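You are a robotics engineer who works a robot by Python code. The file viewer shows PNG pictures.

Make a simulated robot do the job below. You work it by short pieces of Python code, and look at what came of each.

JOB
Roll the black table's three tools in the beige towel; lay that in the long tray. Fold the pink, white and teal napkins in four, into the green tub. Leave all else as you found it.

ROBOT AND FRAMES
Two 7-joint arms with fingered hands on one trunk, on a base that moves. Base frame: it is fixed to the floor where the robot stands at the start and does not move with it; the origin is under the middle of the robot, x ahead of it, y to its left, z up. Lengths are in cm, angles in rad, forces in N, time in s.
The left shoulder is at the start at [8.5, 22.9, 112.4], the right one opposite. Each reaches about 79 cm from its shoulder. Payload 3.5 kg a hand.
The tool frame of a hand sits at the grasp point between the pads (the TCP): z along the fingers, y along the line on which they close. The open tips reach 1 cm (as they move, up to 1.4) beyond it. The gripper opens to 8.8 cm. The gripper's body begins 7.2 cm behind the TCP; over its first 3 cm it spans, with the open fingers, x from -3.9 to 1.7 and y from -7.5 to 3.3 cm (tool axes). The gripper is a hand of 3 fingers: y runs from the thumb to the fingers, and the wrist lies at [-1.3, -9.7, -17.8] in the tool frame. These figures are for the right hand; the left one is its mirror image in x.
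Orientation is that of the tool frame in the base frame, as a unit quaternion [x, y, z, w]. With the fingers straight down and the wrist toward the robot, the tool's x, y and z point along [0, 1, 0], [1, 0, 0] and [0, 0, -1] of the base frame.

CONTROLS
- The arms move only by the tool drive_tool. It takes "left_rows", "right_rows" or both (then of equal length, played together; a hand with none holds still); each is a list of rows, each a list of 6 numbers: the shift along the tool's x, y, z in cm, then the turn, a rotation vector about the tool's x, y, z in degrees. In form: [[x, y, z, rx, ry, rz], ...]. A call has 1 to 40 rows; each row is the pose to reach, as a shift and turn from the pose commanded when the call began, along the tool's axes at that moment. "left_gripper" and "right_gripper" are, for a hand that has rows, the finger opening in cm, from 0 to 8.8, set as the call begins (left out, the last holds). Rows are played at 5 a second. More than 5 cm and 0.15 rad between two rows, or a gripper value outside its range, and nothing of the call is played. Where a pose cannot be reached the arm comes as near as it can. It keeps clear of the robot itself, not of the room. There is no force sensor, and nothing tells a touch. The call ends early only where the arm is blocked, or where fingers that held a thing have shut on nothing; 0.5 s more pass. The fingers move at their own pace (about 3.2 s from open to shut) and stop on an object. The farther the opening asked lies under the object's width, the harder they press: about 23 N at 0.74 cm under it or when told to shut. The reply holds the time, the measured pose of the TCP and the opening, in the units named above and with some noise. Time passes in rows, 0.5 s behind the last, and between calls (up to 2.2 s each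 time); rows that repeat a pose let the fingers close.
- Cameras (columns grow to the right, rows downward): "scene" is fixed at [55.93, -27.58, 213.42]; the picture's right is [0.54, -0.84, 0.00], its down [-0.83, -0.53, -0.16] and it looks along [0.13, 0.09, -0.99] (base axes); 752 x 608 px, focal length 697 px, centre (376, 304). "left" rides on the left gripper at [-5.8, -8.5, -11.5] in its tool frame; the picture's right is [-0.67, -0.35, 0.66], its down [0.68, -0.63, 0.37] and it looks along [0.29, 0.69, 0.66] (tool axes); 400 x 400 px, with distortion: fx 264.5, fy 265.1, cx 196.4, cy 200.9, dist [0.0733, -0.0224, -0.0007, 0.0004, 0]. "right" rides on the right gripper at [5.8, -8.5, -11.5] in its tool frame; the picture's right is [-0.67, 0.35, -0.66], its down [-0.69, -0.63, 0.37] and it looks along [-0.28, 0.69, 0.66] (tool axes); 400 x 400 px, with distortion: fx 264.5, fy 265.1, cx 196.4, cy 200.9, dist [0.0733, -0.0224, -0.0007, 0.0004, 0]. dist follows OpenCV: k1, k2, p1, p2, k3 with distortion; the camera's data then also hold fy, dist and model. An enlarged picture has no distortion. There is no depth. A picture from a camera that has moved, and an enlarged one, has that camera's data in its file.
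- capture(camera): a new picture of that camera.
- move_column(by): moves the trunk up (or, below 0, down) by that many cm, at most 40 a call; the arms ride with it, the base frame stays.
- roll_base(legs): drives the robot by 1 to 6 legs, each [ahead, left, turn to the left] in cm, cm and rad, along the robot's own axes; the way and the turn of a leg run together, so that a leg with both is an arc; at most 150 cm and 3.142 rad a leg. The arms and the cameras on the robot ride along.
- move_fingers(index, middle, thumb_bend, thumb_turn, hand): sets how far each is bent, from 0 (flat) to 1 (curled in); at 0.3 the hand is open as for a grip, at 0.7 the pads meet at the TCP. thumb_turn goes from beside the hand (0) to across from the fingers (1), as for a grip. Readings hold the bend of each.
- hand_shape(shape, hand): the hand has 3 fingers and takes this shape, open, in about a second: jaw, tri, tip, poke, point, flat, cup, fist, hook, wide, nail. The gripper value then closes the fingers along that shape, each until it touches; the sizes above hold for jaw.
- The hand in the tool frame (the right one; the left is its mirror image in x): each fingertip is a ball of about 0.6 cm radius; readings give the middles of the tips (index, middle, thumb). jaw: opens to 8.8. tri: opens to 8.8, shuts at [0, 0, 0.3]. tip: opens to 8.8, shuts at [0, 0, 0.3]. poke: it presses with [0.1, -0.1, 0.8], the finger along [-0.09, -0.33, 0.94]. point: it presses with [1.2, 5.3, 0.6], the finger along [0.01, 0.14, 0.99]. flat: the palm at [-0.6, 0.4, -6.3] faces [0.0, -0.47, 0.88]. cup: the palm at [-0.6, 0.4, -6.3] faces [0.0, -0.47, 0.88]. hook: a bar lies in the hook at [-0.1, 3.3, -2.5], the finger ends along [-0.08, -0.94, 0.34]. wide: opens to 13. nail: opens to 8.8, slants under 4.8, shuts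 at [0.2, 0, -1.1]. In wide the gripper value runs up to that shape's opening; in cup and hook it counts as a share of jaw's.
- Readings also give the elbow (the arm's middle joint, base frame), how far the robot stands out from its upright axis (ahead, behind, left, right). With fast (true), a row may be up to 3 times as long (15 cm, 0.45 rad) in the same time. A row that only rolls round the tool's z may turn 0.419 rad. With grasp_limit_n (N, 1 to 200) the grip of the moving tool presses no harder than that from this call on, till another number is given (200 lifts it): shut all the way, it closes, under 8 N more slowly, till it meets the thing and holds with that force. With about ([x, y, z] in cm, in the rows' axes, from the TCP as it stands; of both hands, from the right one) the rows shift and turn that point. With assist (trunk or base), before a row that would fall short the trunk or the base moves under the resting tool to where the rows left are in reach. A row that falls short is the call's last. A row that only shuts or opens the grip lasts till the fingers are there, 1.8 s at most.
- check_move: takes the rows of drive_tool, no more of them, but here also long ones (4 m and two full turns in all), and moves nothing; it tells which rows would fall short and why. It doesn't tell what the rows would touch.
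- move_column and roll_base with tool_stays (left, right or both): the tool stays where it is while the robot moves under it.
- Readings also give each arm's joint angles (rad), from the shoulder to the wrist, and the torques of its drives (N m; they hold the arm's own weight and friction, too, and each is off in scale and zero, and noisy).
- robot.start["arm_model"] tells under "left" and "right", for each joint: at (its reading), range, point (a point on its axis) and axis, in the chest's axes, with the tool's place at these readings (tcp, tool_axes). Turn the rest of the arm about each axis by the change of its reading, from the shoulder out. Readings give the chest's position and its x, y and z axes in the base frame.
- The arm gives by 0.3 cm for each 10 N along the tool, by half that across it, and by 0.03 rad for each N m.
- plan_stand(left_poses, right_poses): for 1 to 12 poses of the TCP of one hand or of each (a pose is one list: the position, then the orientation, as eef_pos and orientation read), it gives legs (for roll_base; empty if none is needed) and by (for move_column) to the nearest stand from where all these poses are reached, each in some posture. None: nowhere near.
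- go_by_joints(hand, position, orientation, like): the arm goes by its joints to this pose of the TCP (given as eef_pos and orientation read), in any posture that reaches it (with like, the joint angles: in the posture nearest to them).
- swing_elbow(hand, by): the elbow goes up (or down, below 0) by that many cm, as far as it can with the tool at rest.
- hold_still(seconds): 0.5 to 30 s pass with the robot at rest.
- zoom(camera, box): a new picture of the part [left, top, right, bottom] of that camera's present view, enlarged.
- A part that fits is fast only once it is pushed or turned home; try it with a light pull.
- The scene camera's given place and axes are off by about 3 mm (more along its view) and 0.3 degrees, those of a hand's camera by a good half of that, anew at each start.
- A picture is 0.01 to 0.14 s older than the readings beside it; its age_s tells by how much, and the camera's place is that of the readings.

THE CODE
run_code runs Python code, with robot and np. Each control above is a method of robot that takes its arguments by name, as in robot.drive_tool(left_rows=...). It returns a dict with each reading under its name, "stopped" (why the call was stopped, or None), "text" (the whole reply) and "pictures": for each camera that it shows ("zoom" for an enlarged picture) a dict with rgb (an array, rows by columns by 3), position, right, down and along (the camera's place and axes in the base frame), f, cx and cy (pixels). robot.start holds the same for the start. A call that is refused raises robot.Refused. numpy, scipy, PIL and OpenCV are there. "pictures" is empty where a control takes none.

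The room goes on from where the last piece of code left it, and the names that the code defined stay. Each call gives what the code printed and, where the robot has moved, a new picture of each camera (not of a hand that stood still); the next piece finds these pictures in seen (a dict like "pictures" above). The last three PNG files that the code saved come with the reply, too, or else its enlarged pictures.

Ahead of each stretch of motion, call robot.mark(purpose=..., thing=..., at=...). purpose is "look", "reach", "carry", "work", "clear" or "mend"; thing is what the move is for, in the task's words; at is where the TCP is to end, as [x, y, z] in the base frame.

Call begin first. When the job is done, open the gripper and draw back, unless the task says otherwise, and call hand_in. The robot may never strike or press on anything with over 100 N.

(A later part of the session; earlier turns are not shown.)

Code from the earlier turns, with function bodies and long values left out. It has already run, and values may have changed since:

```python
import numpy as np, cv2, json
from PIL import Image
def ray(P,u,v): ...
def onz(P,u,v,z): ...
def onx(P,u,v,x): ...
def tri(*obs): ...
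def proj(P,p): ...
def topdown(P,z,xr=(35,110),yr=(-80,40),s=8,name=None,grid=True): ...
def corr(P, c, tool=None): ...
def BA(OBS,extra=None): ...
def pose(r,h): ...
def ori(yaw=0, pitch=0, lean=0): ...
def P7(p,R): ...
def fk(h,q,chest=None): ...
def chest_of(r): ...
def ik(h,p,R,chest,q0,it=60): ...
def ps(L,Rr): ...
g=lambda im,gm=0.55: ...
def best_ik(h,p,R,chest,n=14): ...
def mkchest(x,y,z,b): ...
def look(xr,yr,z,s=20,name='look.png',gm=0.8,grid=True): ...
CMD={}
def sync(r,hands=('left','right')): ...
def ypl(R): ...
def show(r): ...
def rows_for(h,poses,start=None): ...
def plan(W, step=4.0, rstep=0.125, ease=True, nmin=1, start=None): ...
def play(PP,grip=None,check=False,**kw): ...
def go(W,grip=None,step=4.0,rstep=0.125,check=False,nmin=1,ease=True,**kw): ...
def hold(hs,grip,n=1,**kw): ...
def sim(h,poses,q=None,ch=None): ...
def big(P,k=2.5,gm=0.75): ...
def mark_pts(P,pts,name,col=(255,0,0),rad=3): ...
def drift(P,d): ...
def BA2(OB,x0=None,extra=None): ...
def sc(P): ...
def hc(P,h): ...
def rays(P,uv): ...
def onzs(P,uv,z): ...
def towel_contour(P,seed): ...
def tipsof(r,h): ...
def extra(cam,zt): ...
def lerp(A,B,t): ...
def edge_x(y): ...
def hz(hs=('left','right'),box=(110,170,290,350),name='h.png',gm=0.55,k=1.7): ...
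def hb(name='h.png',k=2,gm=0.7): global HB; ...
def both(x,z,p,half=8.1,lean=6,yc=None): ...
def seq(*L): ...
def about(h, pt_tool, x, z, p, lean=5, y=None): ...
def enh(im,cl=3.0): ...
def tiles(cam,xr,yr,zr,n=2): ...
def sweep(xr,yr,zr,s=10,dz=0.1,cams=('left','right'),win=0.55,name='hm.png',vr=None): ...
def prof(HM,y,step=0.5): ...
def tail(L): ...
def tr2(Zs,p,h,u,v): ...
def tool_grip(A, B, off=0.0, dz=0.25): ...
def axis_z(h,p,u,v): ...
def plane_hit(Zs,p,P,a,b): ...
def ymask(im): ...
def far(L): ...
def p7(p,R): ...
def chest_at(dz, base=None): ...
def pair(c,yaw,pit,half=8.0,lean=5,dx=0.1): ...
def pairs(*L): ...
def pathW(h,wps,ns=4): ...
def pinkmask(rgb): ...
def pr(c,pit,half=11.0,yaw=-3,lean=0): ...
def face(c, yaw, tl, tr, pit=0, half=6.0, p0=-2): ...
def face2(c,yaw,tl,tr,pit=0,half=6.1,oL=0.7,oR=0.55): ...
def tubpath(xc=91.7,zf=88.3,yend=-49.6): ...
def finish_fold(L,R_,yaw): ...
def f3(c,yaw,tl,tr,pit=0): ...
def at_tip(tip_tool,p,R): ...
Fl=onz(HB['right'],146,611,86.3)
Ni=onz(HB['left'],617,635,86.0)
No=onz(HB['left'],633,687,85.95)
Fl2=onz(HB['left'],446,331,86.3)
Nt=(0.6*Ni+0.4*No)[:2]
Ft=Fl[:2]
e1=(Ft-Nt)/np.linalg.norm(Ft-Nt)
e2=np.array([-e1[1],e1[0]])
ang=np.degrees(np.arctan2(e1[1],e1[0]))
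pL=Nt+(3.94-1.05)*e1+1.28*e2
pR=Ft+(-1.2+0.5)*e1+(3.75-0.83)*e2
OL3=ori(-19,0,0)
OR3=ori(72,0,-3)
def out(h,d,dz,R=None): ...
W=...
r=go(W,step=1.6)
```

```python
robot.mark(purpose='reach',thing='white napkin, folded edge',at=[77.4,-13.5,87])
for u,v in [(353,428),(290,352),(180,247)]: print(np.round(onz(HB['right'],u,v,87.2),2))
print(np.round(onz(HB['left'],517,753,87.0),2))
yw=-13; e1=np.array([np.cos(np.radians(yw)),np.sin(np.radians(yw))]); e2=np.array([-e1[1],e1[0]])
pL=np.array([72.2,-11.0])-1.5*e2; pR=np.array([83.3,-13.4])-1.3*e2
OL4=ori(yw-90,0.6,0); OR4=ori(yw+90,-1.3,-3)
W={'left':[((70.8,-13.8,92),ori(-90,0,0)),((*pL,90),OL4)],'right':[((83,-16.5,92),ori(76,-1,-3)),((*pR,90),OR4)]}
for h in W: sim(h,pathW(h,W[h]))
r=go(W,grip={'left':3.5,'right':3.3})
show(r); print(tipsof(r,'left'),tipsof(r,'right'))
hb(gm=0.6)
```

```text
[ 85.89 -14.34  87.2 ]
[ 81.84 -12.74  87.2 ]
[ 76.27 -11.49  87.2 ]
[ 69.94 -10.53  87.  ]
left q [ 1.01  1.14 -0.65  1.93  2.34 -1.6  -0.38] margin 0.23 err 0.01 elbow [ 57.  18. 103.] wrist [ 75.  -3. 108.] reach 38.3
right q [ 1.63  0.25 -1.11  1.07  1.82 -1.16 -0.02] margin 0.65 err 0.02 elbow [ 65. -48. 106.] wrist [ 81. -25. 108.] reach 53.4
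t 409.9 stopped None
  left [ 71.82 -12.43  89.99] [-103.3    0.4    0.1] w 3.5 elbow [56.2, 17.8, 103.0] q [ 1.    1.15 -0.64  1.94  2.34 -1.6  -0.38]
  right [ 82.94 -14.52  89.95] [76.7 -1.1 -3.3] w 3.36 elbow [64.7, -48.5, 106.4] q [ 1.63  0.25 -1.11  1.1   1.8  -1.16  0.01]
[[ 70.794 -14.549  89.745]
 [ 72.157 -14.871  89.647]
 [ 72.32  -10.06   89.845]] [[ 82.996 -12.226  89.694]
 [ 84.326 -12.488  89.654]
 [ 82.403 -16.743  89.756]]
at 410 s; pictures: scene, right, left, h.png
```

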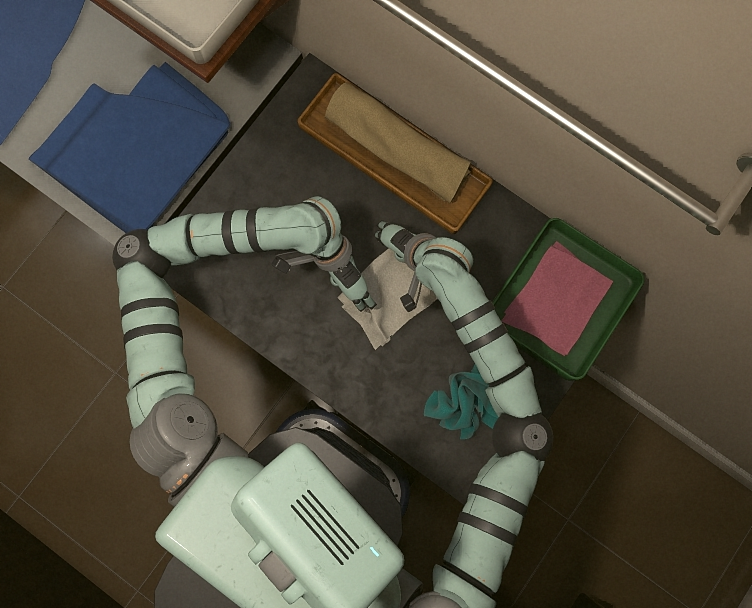

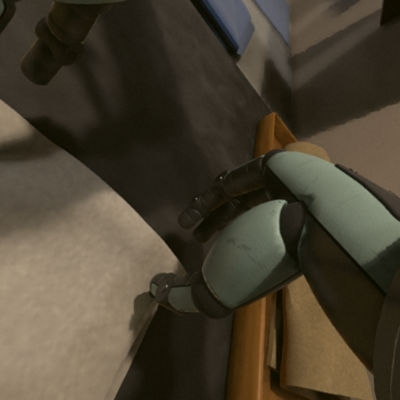

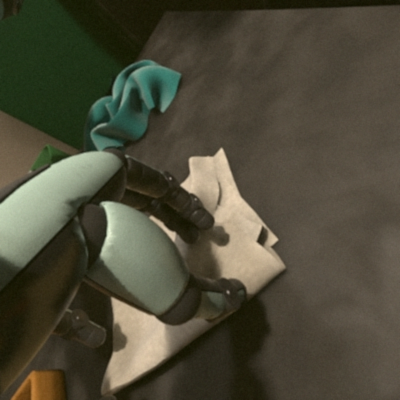

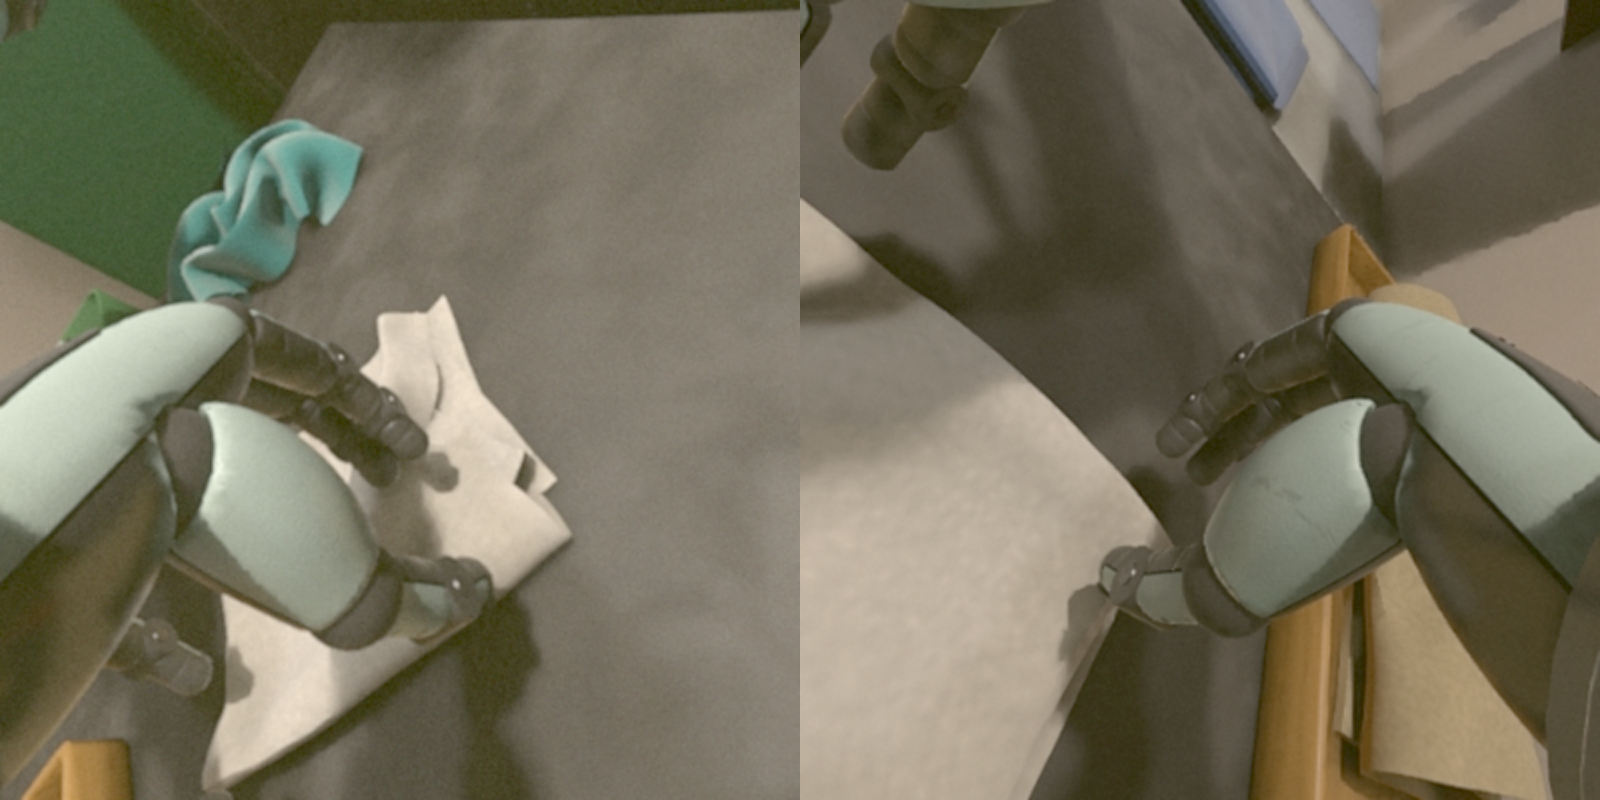

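```python
pL2=pL+0.4*e1
W={'left':[((*pL2,88.2),OL4),((*pL2,86.8),OL4)],'right':[((*pR,88.2),OR4),((*pR,86.72),OR4)]}
r=go(W,step=0.8)
show(r); print(tipsof(r,'left'),tipsof(r,'right'))
r=hold(['left','right'],{'left':0,'right':0},n=1,grasp_limit_n=12)
show(r); print(tipsof(r,'left'),tipsof(r,'right'))
hz(box=(130,190,290,350),gm=0.6)
Zs,im=look((62,95),(-34,-4),86.5,24,'a.png',gm=0.9)
```

```text
t 411.6 stopped None
  left [ 72.19 -12.56  87.15] [-103.2    0.3    0.2] w 3.52 elbow [56.0, 17.4, 101.2] q [ 0.94  1.1  -0.65  1.91  2.28 -1.57 -0.44]
  right [ 82.94 -14.54  87.06] [76.8 -1.  -3.3] w 3.38 elbow [64.3, -48.1, 104.7] q [ 1.58  0.22 -1.12  1.06  1.76 -1.12 -0.04]
[[ 71.17  -14.548  86.808]
 [ 72.532 -15.001  86.813]
 [ 72.685 -10.19   87.001]] [[ 82.991 -12.246  86.8  ]
 [ 84.322 -12.506  86.759]
 [ 82.529 -16.741  86.818]]
t 414.1 stopped None
  left [ 72.24 -12.6   87.17] [-103.2    0.4    0.4] w 0.51 elbow [56.0, 17.4, 101.2] q [ 0.95  1.1  -0.65  1.91  2.27 -1.57 -0.43]
  right [ 82.97 -14.49  87.13] [76.8 -1.4 -3.1] w 0.3 elbow [64.4, -48.1, 104.6] q [ 1.58  0.22 -1.12  1.06  1.76 -1.12 -0.04]
[[ 71.615 -13.079  86.982]
 [ 72.977 -13.449  86.902]
 [ 72.372 -12.044  86.944]] [[ 82.342 -14.267  86.966]
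 [ 83.793 -14.571  86.786]
 [ 82.753 -15.719  86.943]]
at 414 s; pictures: scene, right, left, h.png, a.png
```

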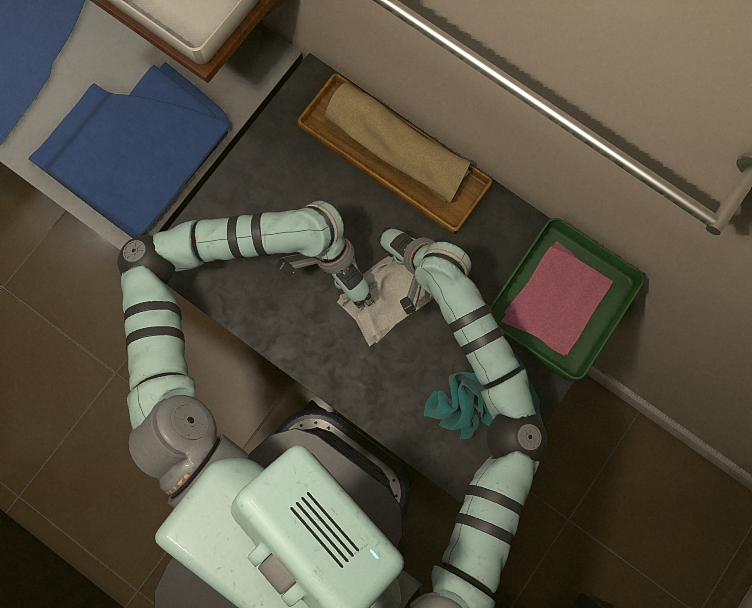

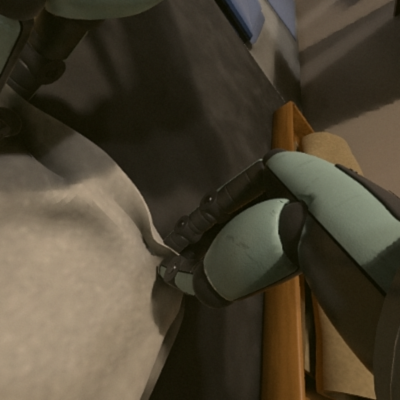

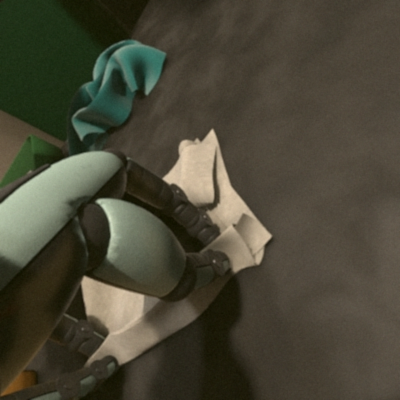

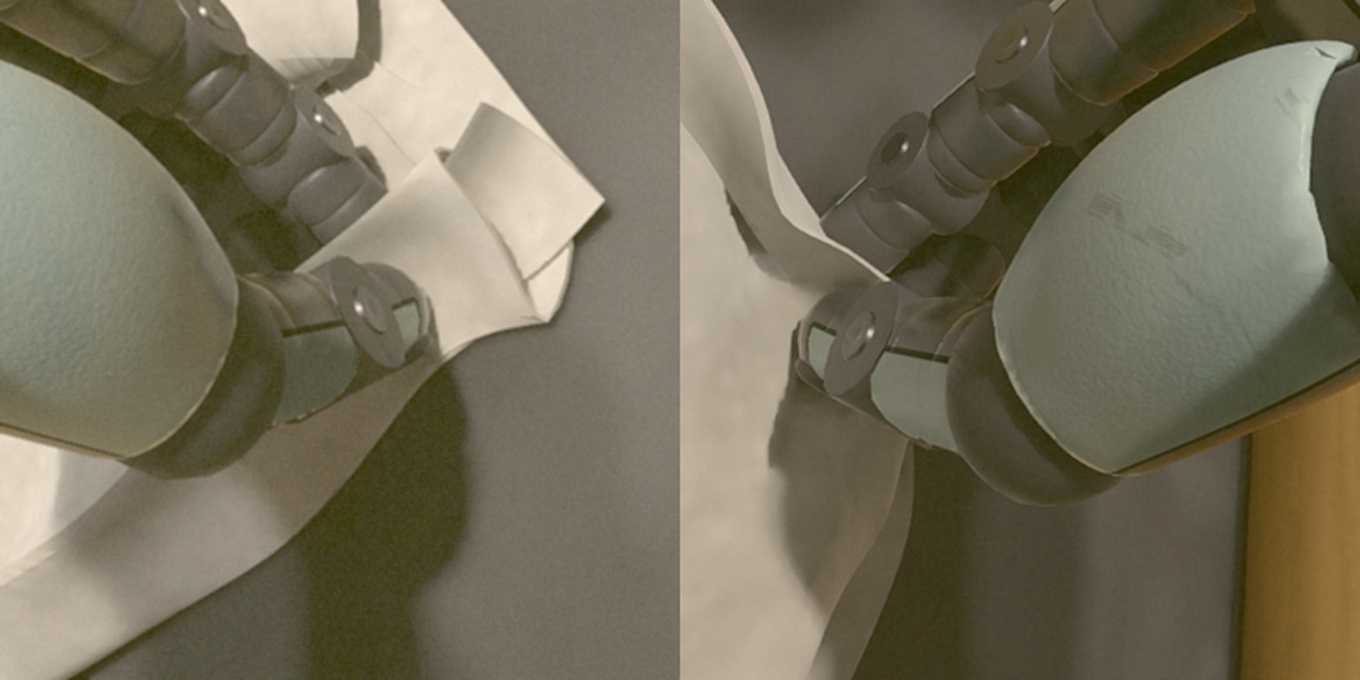

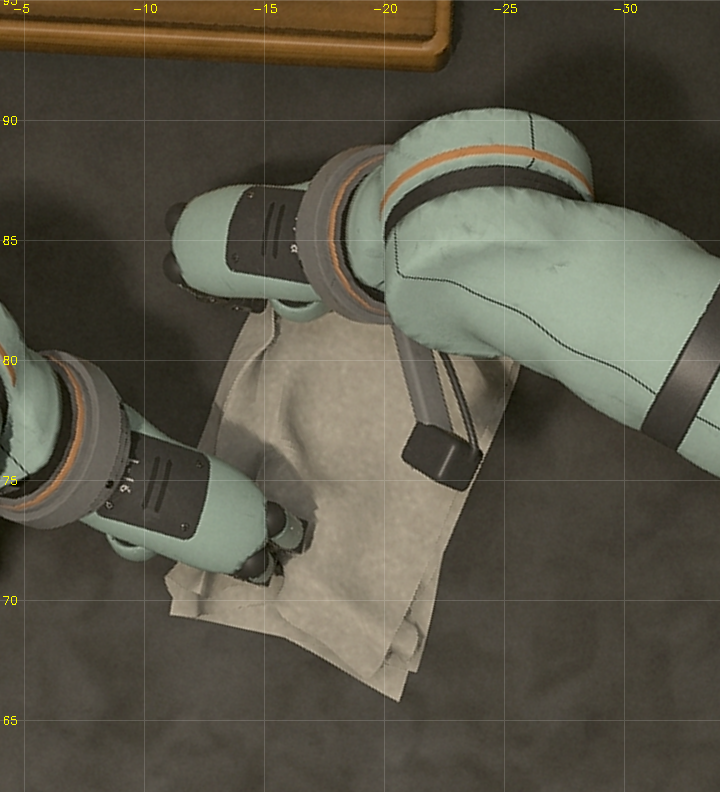

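```python
robot.mark(purpose='carry',thing='white napkin, folded in four, to the green tub',at=[91.5,-41,89])
def f4(c,yaw,tl,tr,pit=0): return face2(c,yaw,tl,tr,pit,half=5.5,oL=0.05,oR=0.45)
W={'left':[((*pL2,88.8),OL4)],'right':[((*pR,88.8),OR4)]}
W2_=pairs(f4((77.3,-15.3,93),-12,2,6),f4((77.8,-18.5,97.5),-9,5,10),f4((80,-23,101),-5,9,16))
r=go({h:W[h]+W2_[h] for h in W},step=1.3)
show(r)
Zs,im=look((64,98),(-38,-6),95,24,'a.png',gm=0.9)
hb(gm=0.6)
```

```text
t 417.8 stopped None
  left [ 74.49 -22.5  101.05] [-95.1  -2.1   8.9] w 0.37 elbow [62.4, 11.9, 107.6] q [ 1.36  1.   -0.69  1.95  2.18 -1.53 -0.  ]
  right [ 85.46 -22.89 101.06] [ 85.   -2.  -16.1] w 0.0 elbow [64.9, -56.0, 111.4] q [ 1.71  0.54 -1.    1.34  1.9  -1.3  -0.13]
at 419 s; pictures: scene, right, left, a.png, h.png
```

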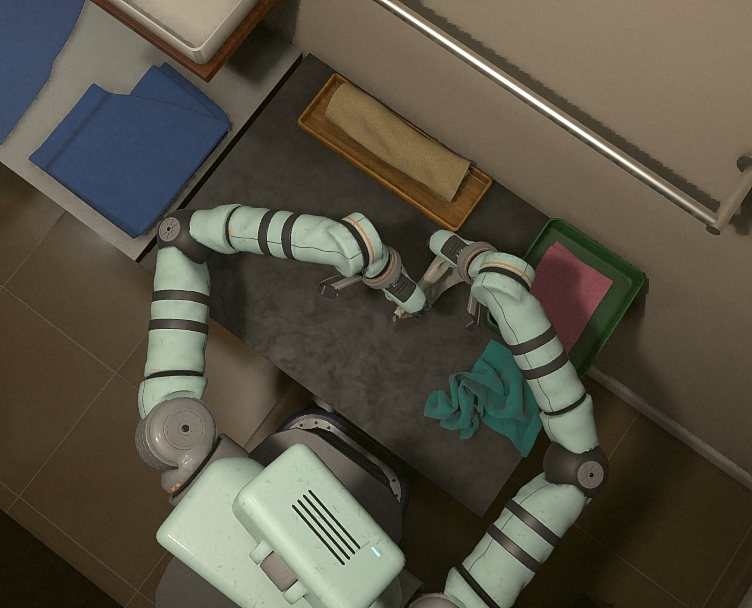

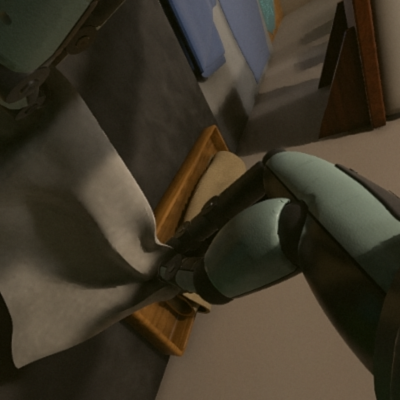

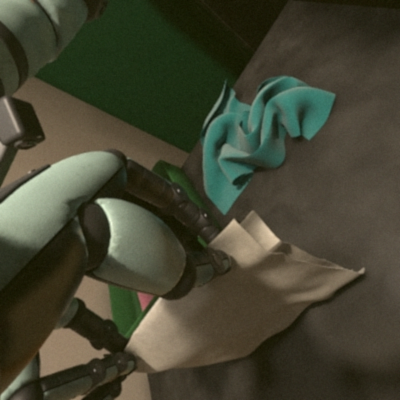

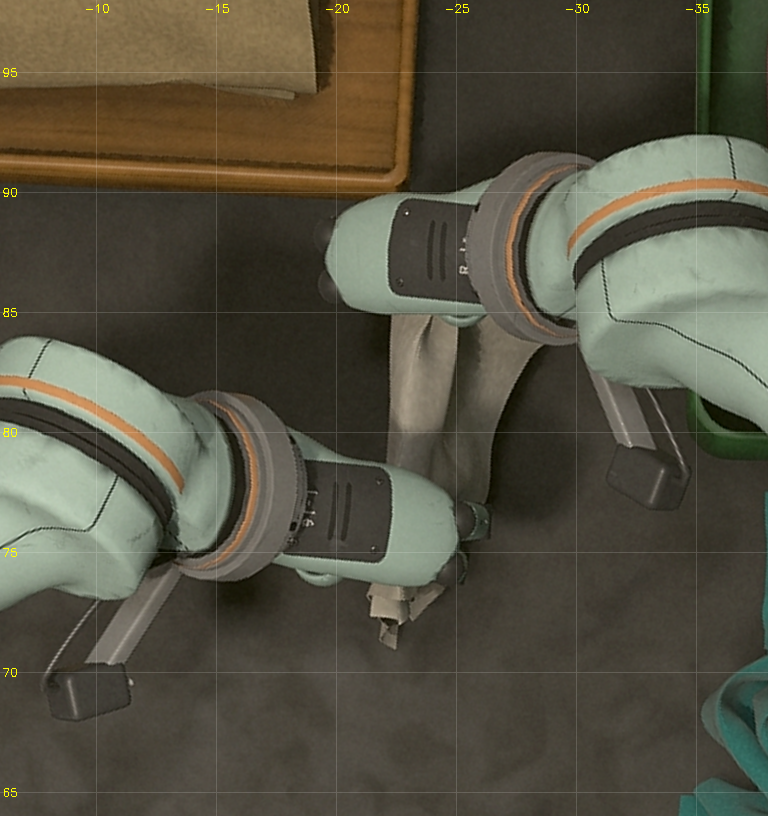

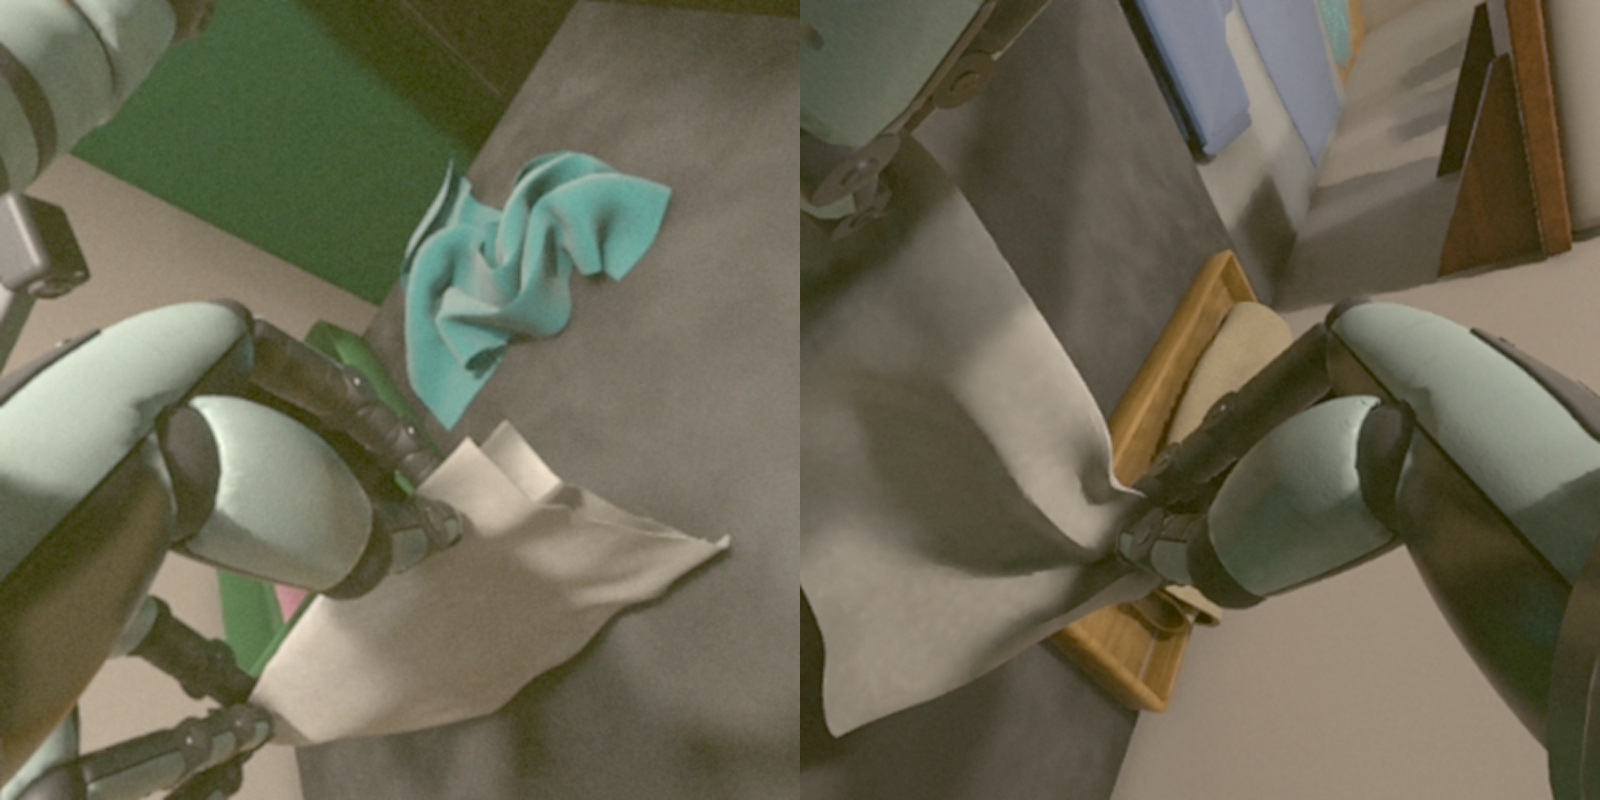

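```python
Zs,im=look((55,110),(-62,-5),88,s=16,name='look.png')
hb()
```

```text
at 419 s; pictures: look.png, h.png
```

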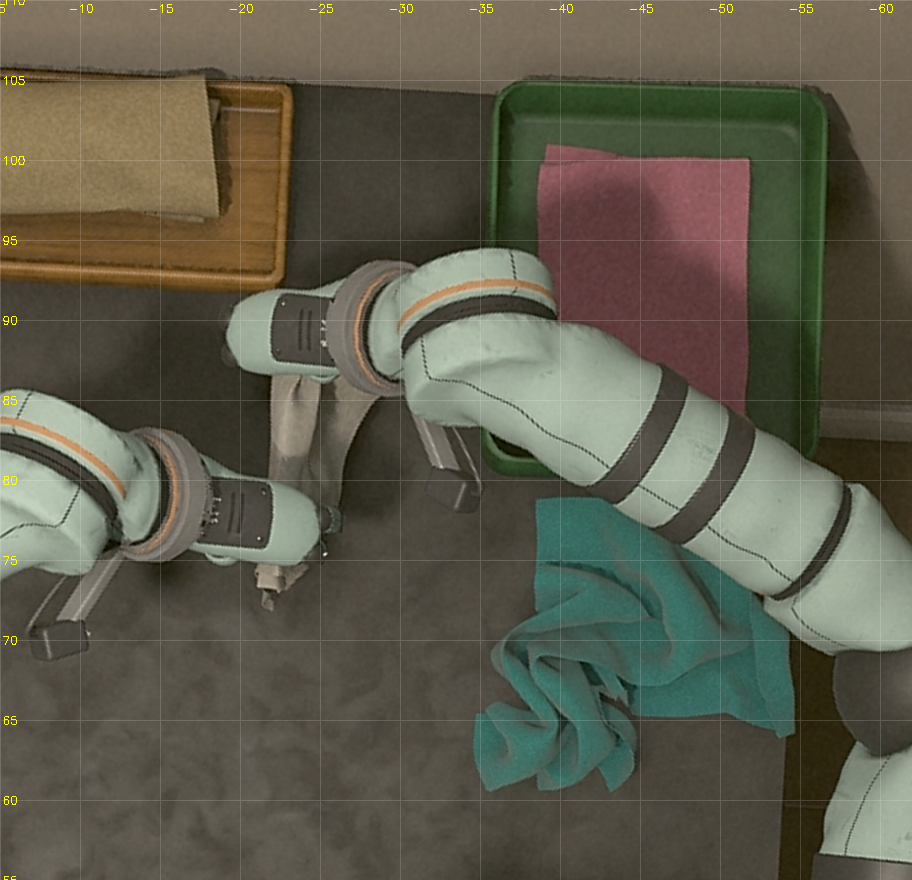

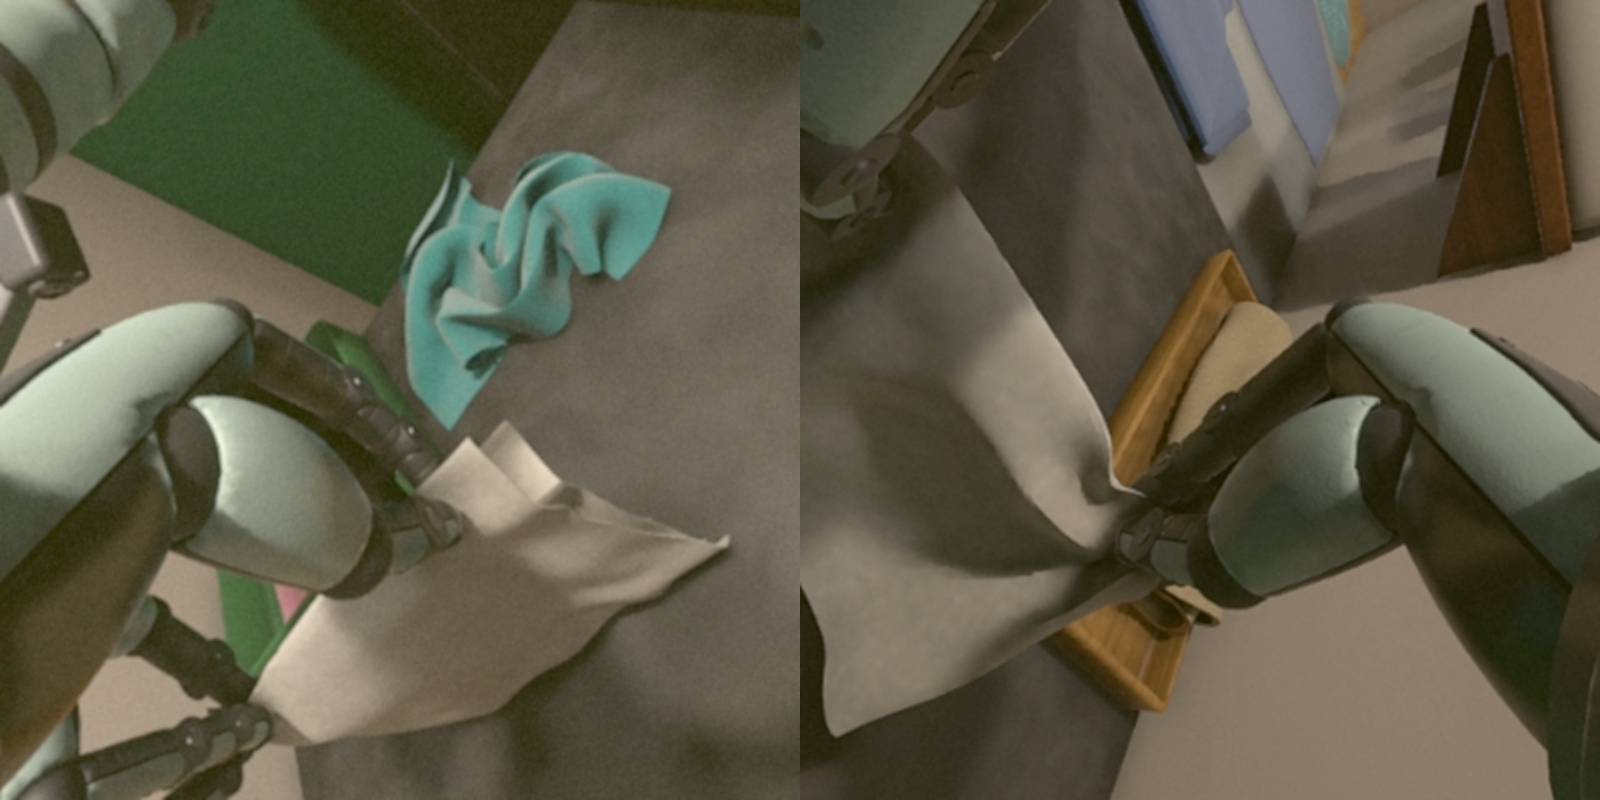

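```python
W=pairs(f4((85,-30,104),-4,13,21),f4((91,-41,103.5),-2,17,26),f4((91.8,-47.5,100),-2,18,27))
go(W,check=True)
for h in W: sim(h,pathW(h,W[h]))
W2=pairs(f4((85,-30,104),-4,13,21),f4((91,-41,103.5),-2,17,26),f4((91.8,-47.5,100),-2,18,27),f4((91.8,-46.5,96),-2,18,27),f4((91.8,-43.5,92),-2,18,27),f4((91.8,-41,89),-2,18,27))
go(W2,check=True)
for h in W2: sim(h,pathW(h,W2[h]))
```

```text
9 rows; every row is in reach
left fingertips at the last pose, as now bent (base frame): [[85.7, -48.0, 99.7], [87.2, -47.9, 100.0], [86.2, -46.7, 99.8]]
right fingertips at the last pose, as now bent (base frame): [[97.1, -47.1, 99.6], [98.2, -47.2, 100.0], [97.3, -48.4, 99.8]]
left q [ 1.75  0.17 -0.85  0.89  1.74 -1.33 -0.29] margin 0.57 err 0.01 elbow [ 66. -14. 110.] wrist [ 82. -37. 117.] reach 55.5
right q [ 1.54  0.74 -0.74  0.88  2.13 -1.45 -0.97] margin 0.73 err 0.02 elbow [ 63. -63. 109.] wrist [ 90. -57. 116.] reach 55.6
13 rows; every row is in reach
left fingertips at the last pose, as now bent (base frame): [[85.7, -41.5, 88.7], [87.2, -41.4, 89.0], [86.3, -40.2, 88.8]]
right fingertips at the last pose, as now bent (base frame): [[97.1, -40.6, 88.6], [98.2, -40.7, 89.1], [97.3, -41.9, 88.8]]
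left q [ 1.45  0.33 -0.91  1.18  1.61 -1.2  -0.33] margin 0.57 err 0.03 elbow [ 67.  -7. 102.] wrist [ 82. -30. 106.] reach 52.0
right q [ 1.4   0.59 -0.8   0.91  1.94 -1.19 -1.04] margin 0.73 err 0.02 elbow [ 63. -60. 103.] wrist [ 90. -51. 105.] reach 55.3
at 419 s; pictures: scene
```

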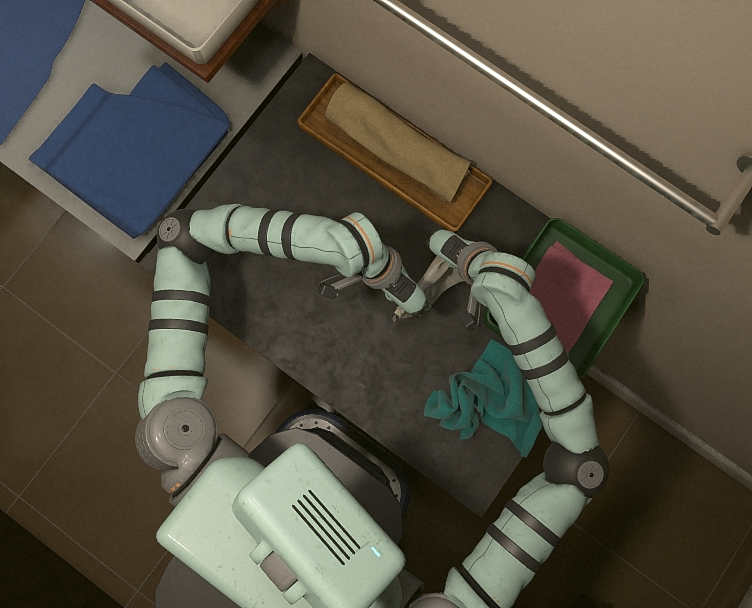

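```python
robot.mark(purpose='carry',thing='white napkin',at=[86.3,-41,88.8])
r=go(W,step=3.5); show(r)
Zs,im=look((75,110),(-62,-28),88,s=22,name='look.png')
hb()
```

```text
t 421.8 stopped None
  left [ 86.29 -47.3  100.  ] [-91.8  -1.9  18. ] w 0.37 elbow [66.4, -13.6, 110.0] q [ 1.74  0.2  -0.87  0.94  1.74 -1.33 -0.26]
  right [ 97.29 -47.17 100.04] [ 88.1  -2.2 -27. ] w 0.0 elbow [62.5, -63.9, 109.1] q [ 1.53  0.76 -0.75  0.92  2.13 -1.44 -0.95]
at 422 s; pictures: scene, right, left, look.png, h.png
```

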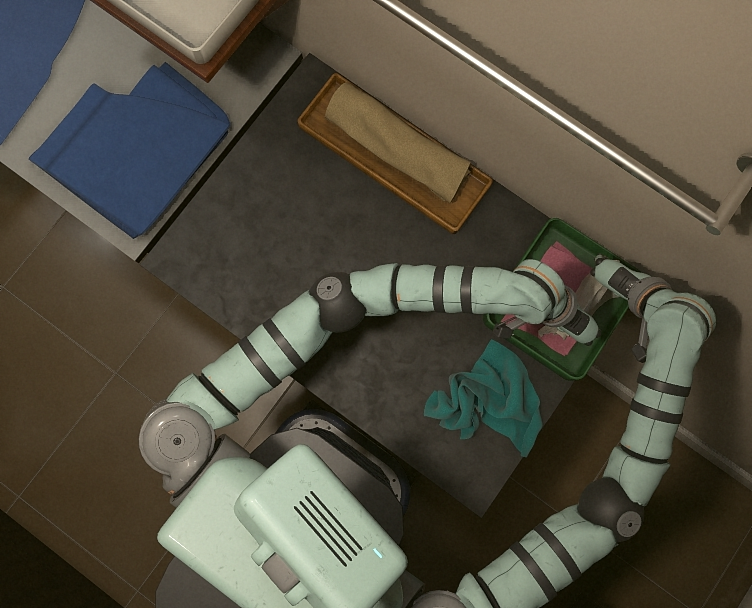

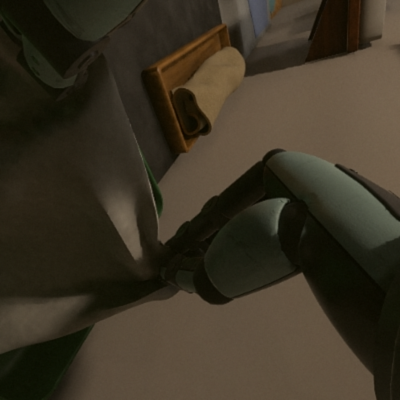

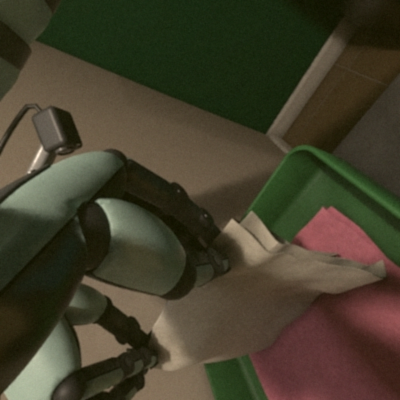

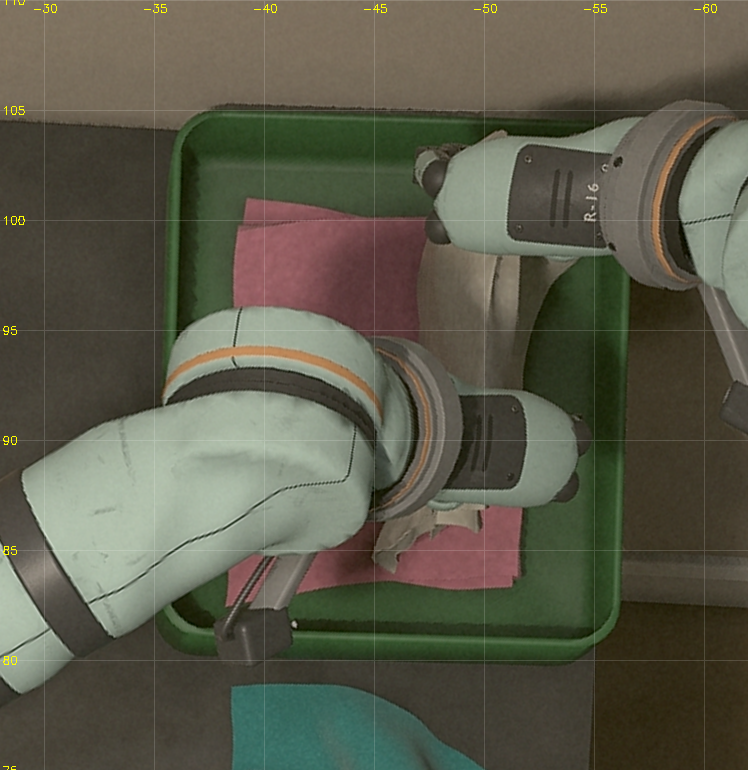

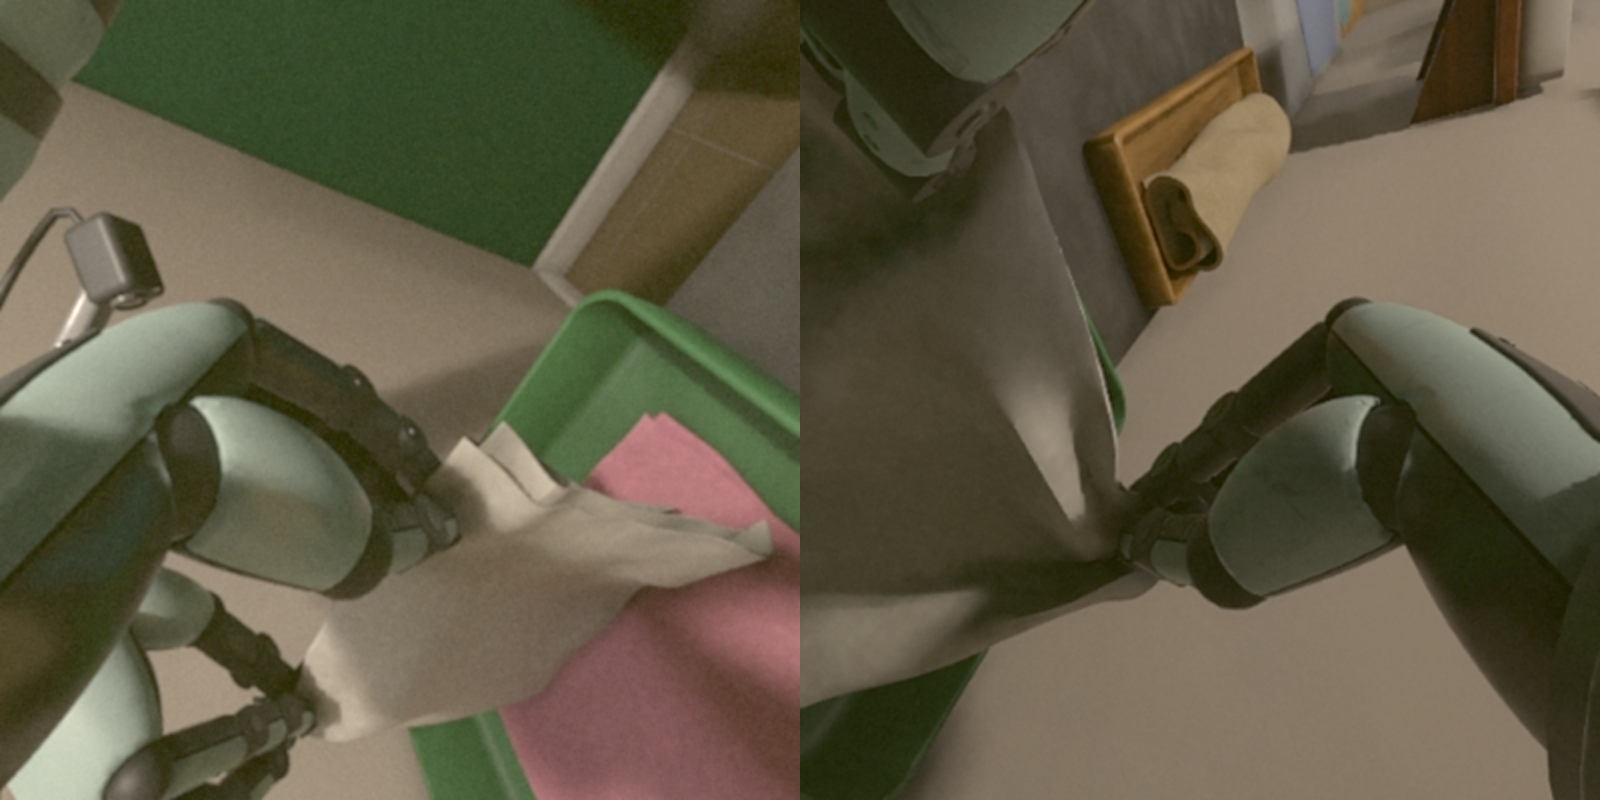

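```python
pt=np.array([110-572/22,-28-385/22,88]); uv=proj(Zs,[pt])[0]
print(tri((Zs,uv[0],uv[1]),(HB['left'],770,540)))
Wa=pairs(f4((91.8,-50.8,99.6),6,18,27,-14))
go(Wa,check=True)
for h in Wa: sim(h,pathW(h,Wa[h]))
Wb=pairs(f4((91.8,-50.8,99.6),6,18,27,-14),f4((91.8,-49,97),5,18,27,-18),f4((91.8,-45.5,94),2,18,27,-16),f4((91.8,-42.3,91.3),-1,18,27,-8),f4((91.8,-40.3,89.2),-2,18,27,-2))
go(Wb,check=True)
for h in Wb: sim(h,pathW(h,Wb[h]))
Z=robot.zoom(camera='scene',box=[540,240,660,360])['pictures']['zoom']; Image.fromarray(g(Z['rgb'],0.6)).save('z.png')
```

```text
(array([ 84.69, -45.72,  85.79]), [0.22, 0.22])
4 rows; every row is in reach
left fingertips at the last pose, as now bent (base frame): [[85.9, -52.2, 99.4], [87.3, -51.8, 99.8], [86.3, -50.8, 99.3]]
right fingertips at the last pose, as now bent (base frame): [[97.0, -49.8, 99.1], [98.1, -49.6, 99.5], [97.4, -50.9, 99.6]]
left q [ 1.66  0.16 -0.87  1.    1.5  -1.01 -0.14] margin 0.57 err 0.01 elbow [ 66. -14. 107.] wrist [ 81. -38. 114.] reach 54.3
right q [ 1.62  0.71 -0.82  0.78  2.11 -1.63 -1.09] margin 0.73 err 0.01 elbow [ 64. -62. 111.] wrist [ 91. -57. 118.] reach 56.5
8 rows; every row is in reach
left fingertips at the last pose, as now bent (base frame): [[85.7, -40.8, 88.9], [87.2, -40.7, 89.2], [86.3, -39.5, 89.0]]
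right fingertips at the last pose, as now bent (base frame): [[97.1, -40.0, 88.8], [98.2, -40.0, 89.2], [97.3, -41.2, 89.0]]
left q [ 1.44  0.39 -0.94  1.23  1.63 -1.14 -0.34] margin 0.57 err 0.02 elbow [ 67.  -5. 102.] wrist [ 82. -29. 106.] reach 51.3
right q [ 1.42  0.58 -0.83  0.91  1.91 -1.19 -1.  ] margin 0.73 err 0.02 elbow [ 63. -60. 104.] wrist [ 90. -49. 106.] reach 55.3
at 422 s; pictures: scene, z.png
```

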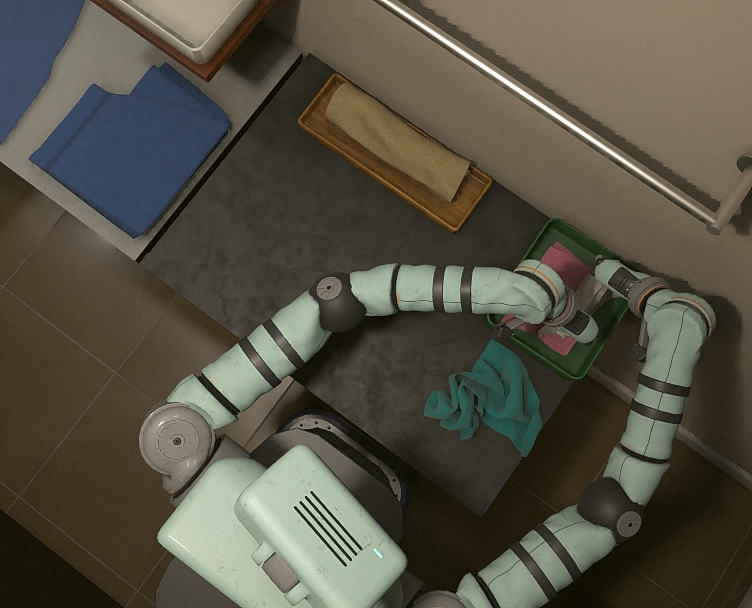

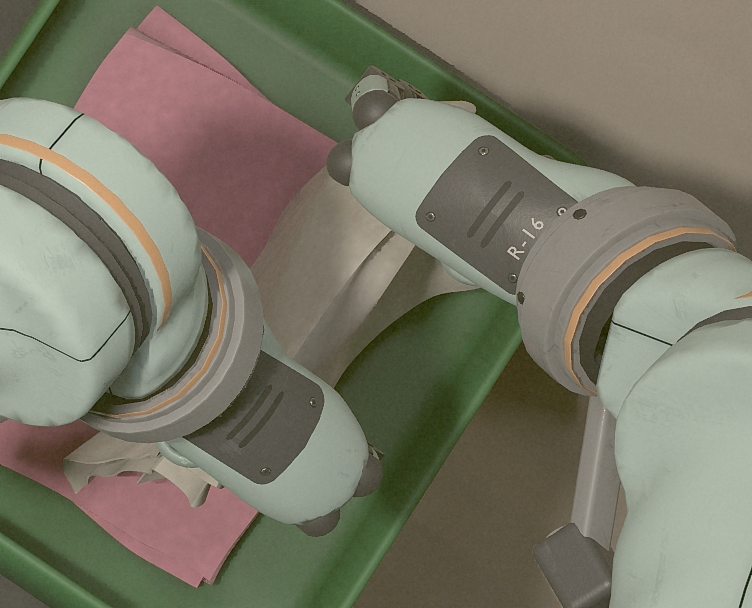

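```python
Wa=pairs(f4((91.8,-49.2,100.6),2,18,27,-7),f4((91.8,-50.4,100.0),7,18,27,-14))
r=go(Wa,step=2.0); show(r)
Zs,im=look((75,110),(-62,-28),88,s=22,name='look.png')
hb()
```

```text
t 423.7 stopped None
  left [ 86.29 -51.12 100.06] [-83.  -15.9  18.2] w 0.37 elbow [66.4, -13.0, 107.4] q [ 1.66  0.19 -0.88  1.06  1.47 -1.02 -0.06]
  right [ 97.19 -49.21  99.94] [ 97.2  11.6 -27. ] w 0.0 elbow [63.3, -62.0, 111.2] q [ 1.62  0.72 -0.8   0.8   2.12 -1.65 -1.07]
at 424 s; pictures: scene, right, left, look.png, h.png
```

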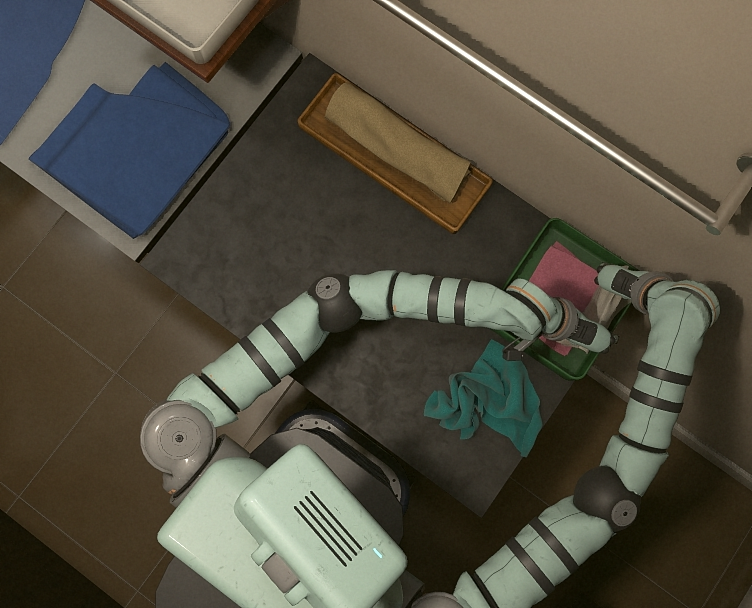

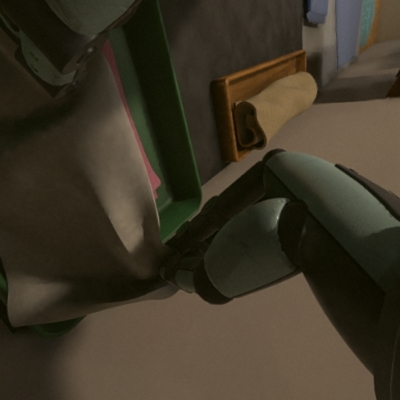

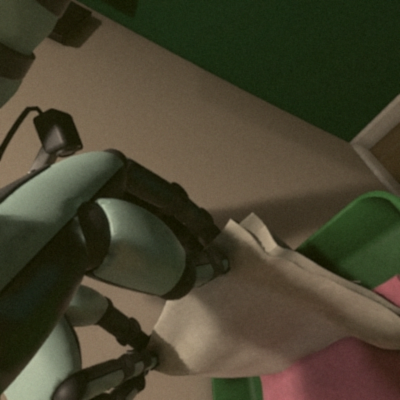

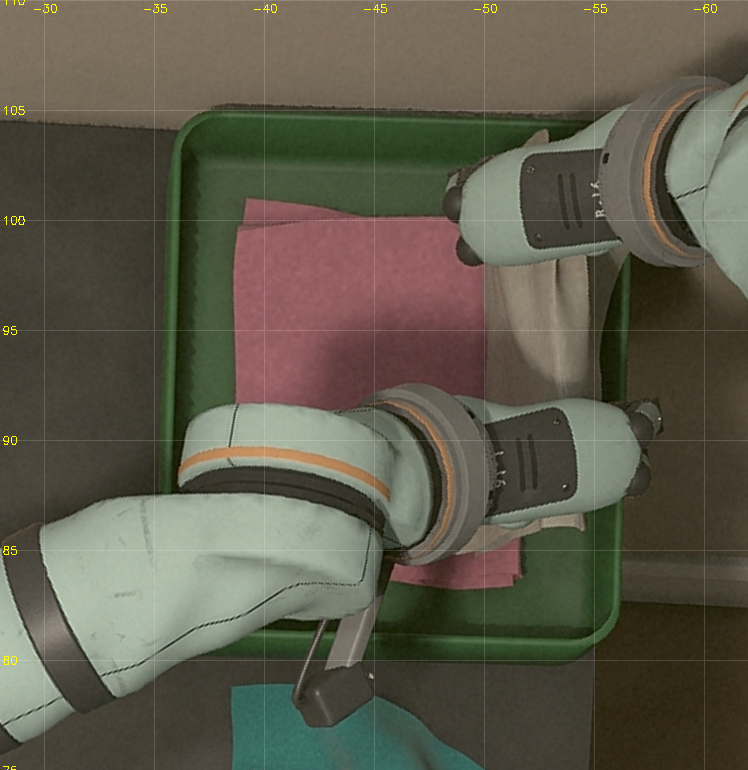

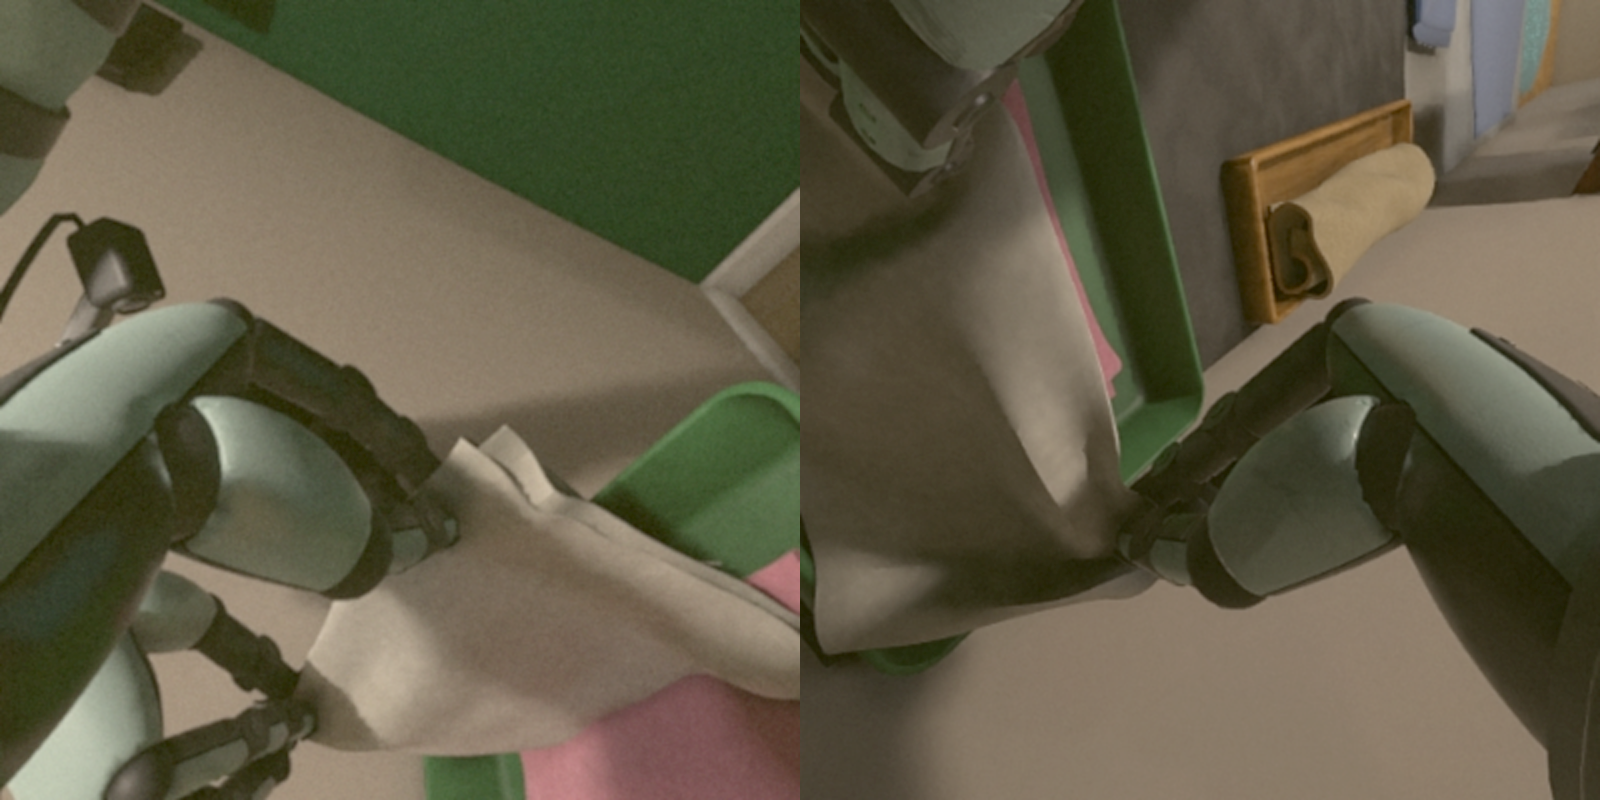

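```python
Wa=pairs(f4((91.8,-51.0,102.0),8,18,27,-16))
r=go(Wa,step=1.2); show(r)
Zs,im=look((75,110),(-62,-28),88,s=22,name='look.png')
hb()
```

```text
t 425.1 stopped None
  left [ 86.32 -51.81 102.04] [-81.9 -17.8  17.9] w 0.37 elbow [66.3, -13.5, 108.3] q [ 1.69  0.18 -0.86  1.05  1.46 -1.02 -0.03]
  right [ 97.19 -49.77 101.9 ] [ 98.1  13.8 -27.3] w 0.0 elbow [63.4, -61.6, 112.4] q [ 1.66  0.72 -0.81  0.78  2.13 -1.7  -1.07]
at 425 s; pictures: scene, right, left, look.png, h.png
```

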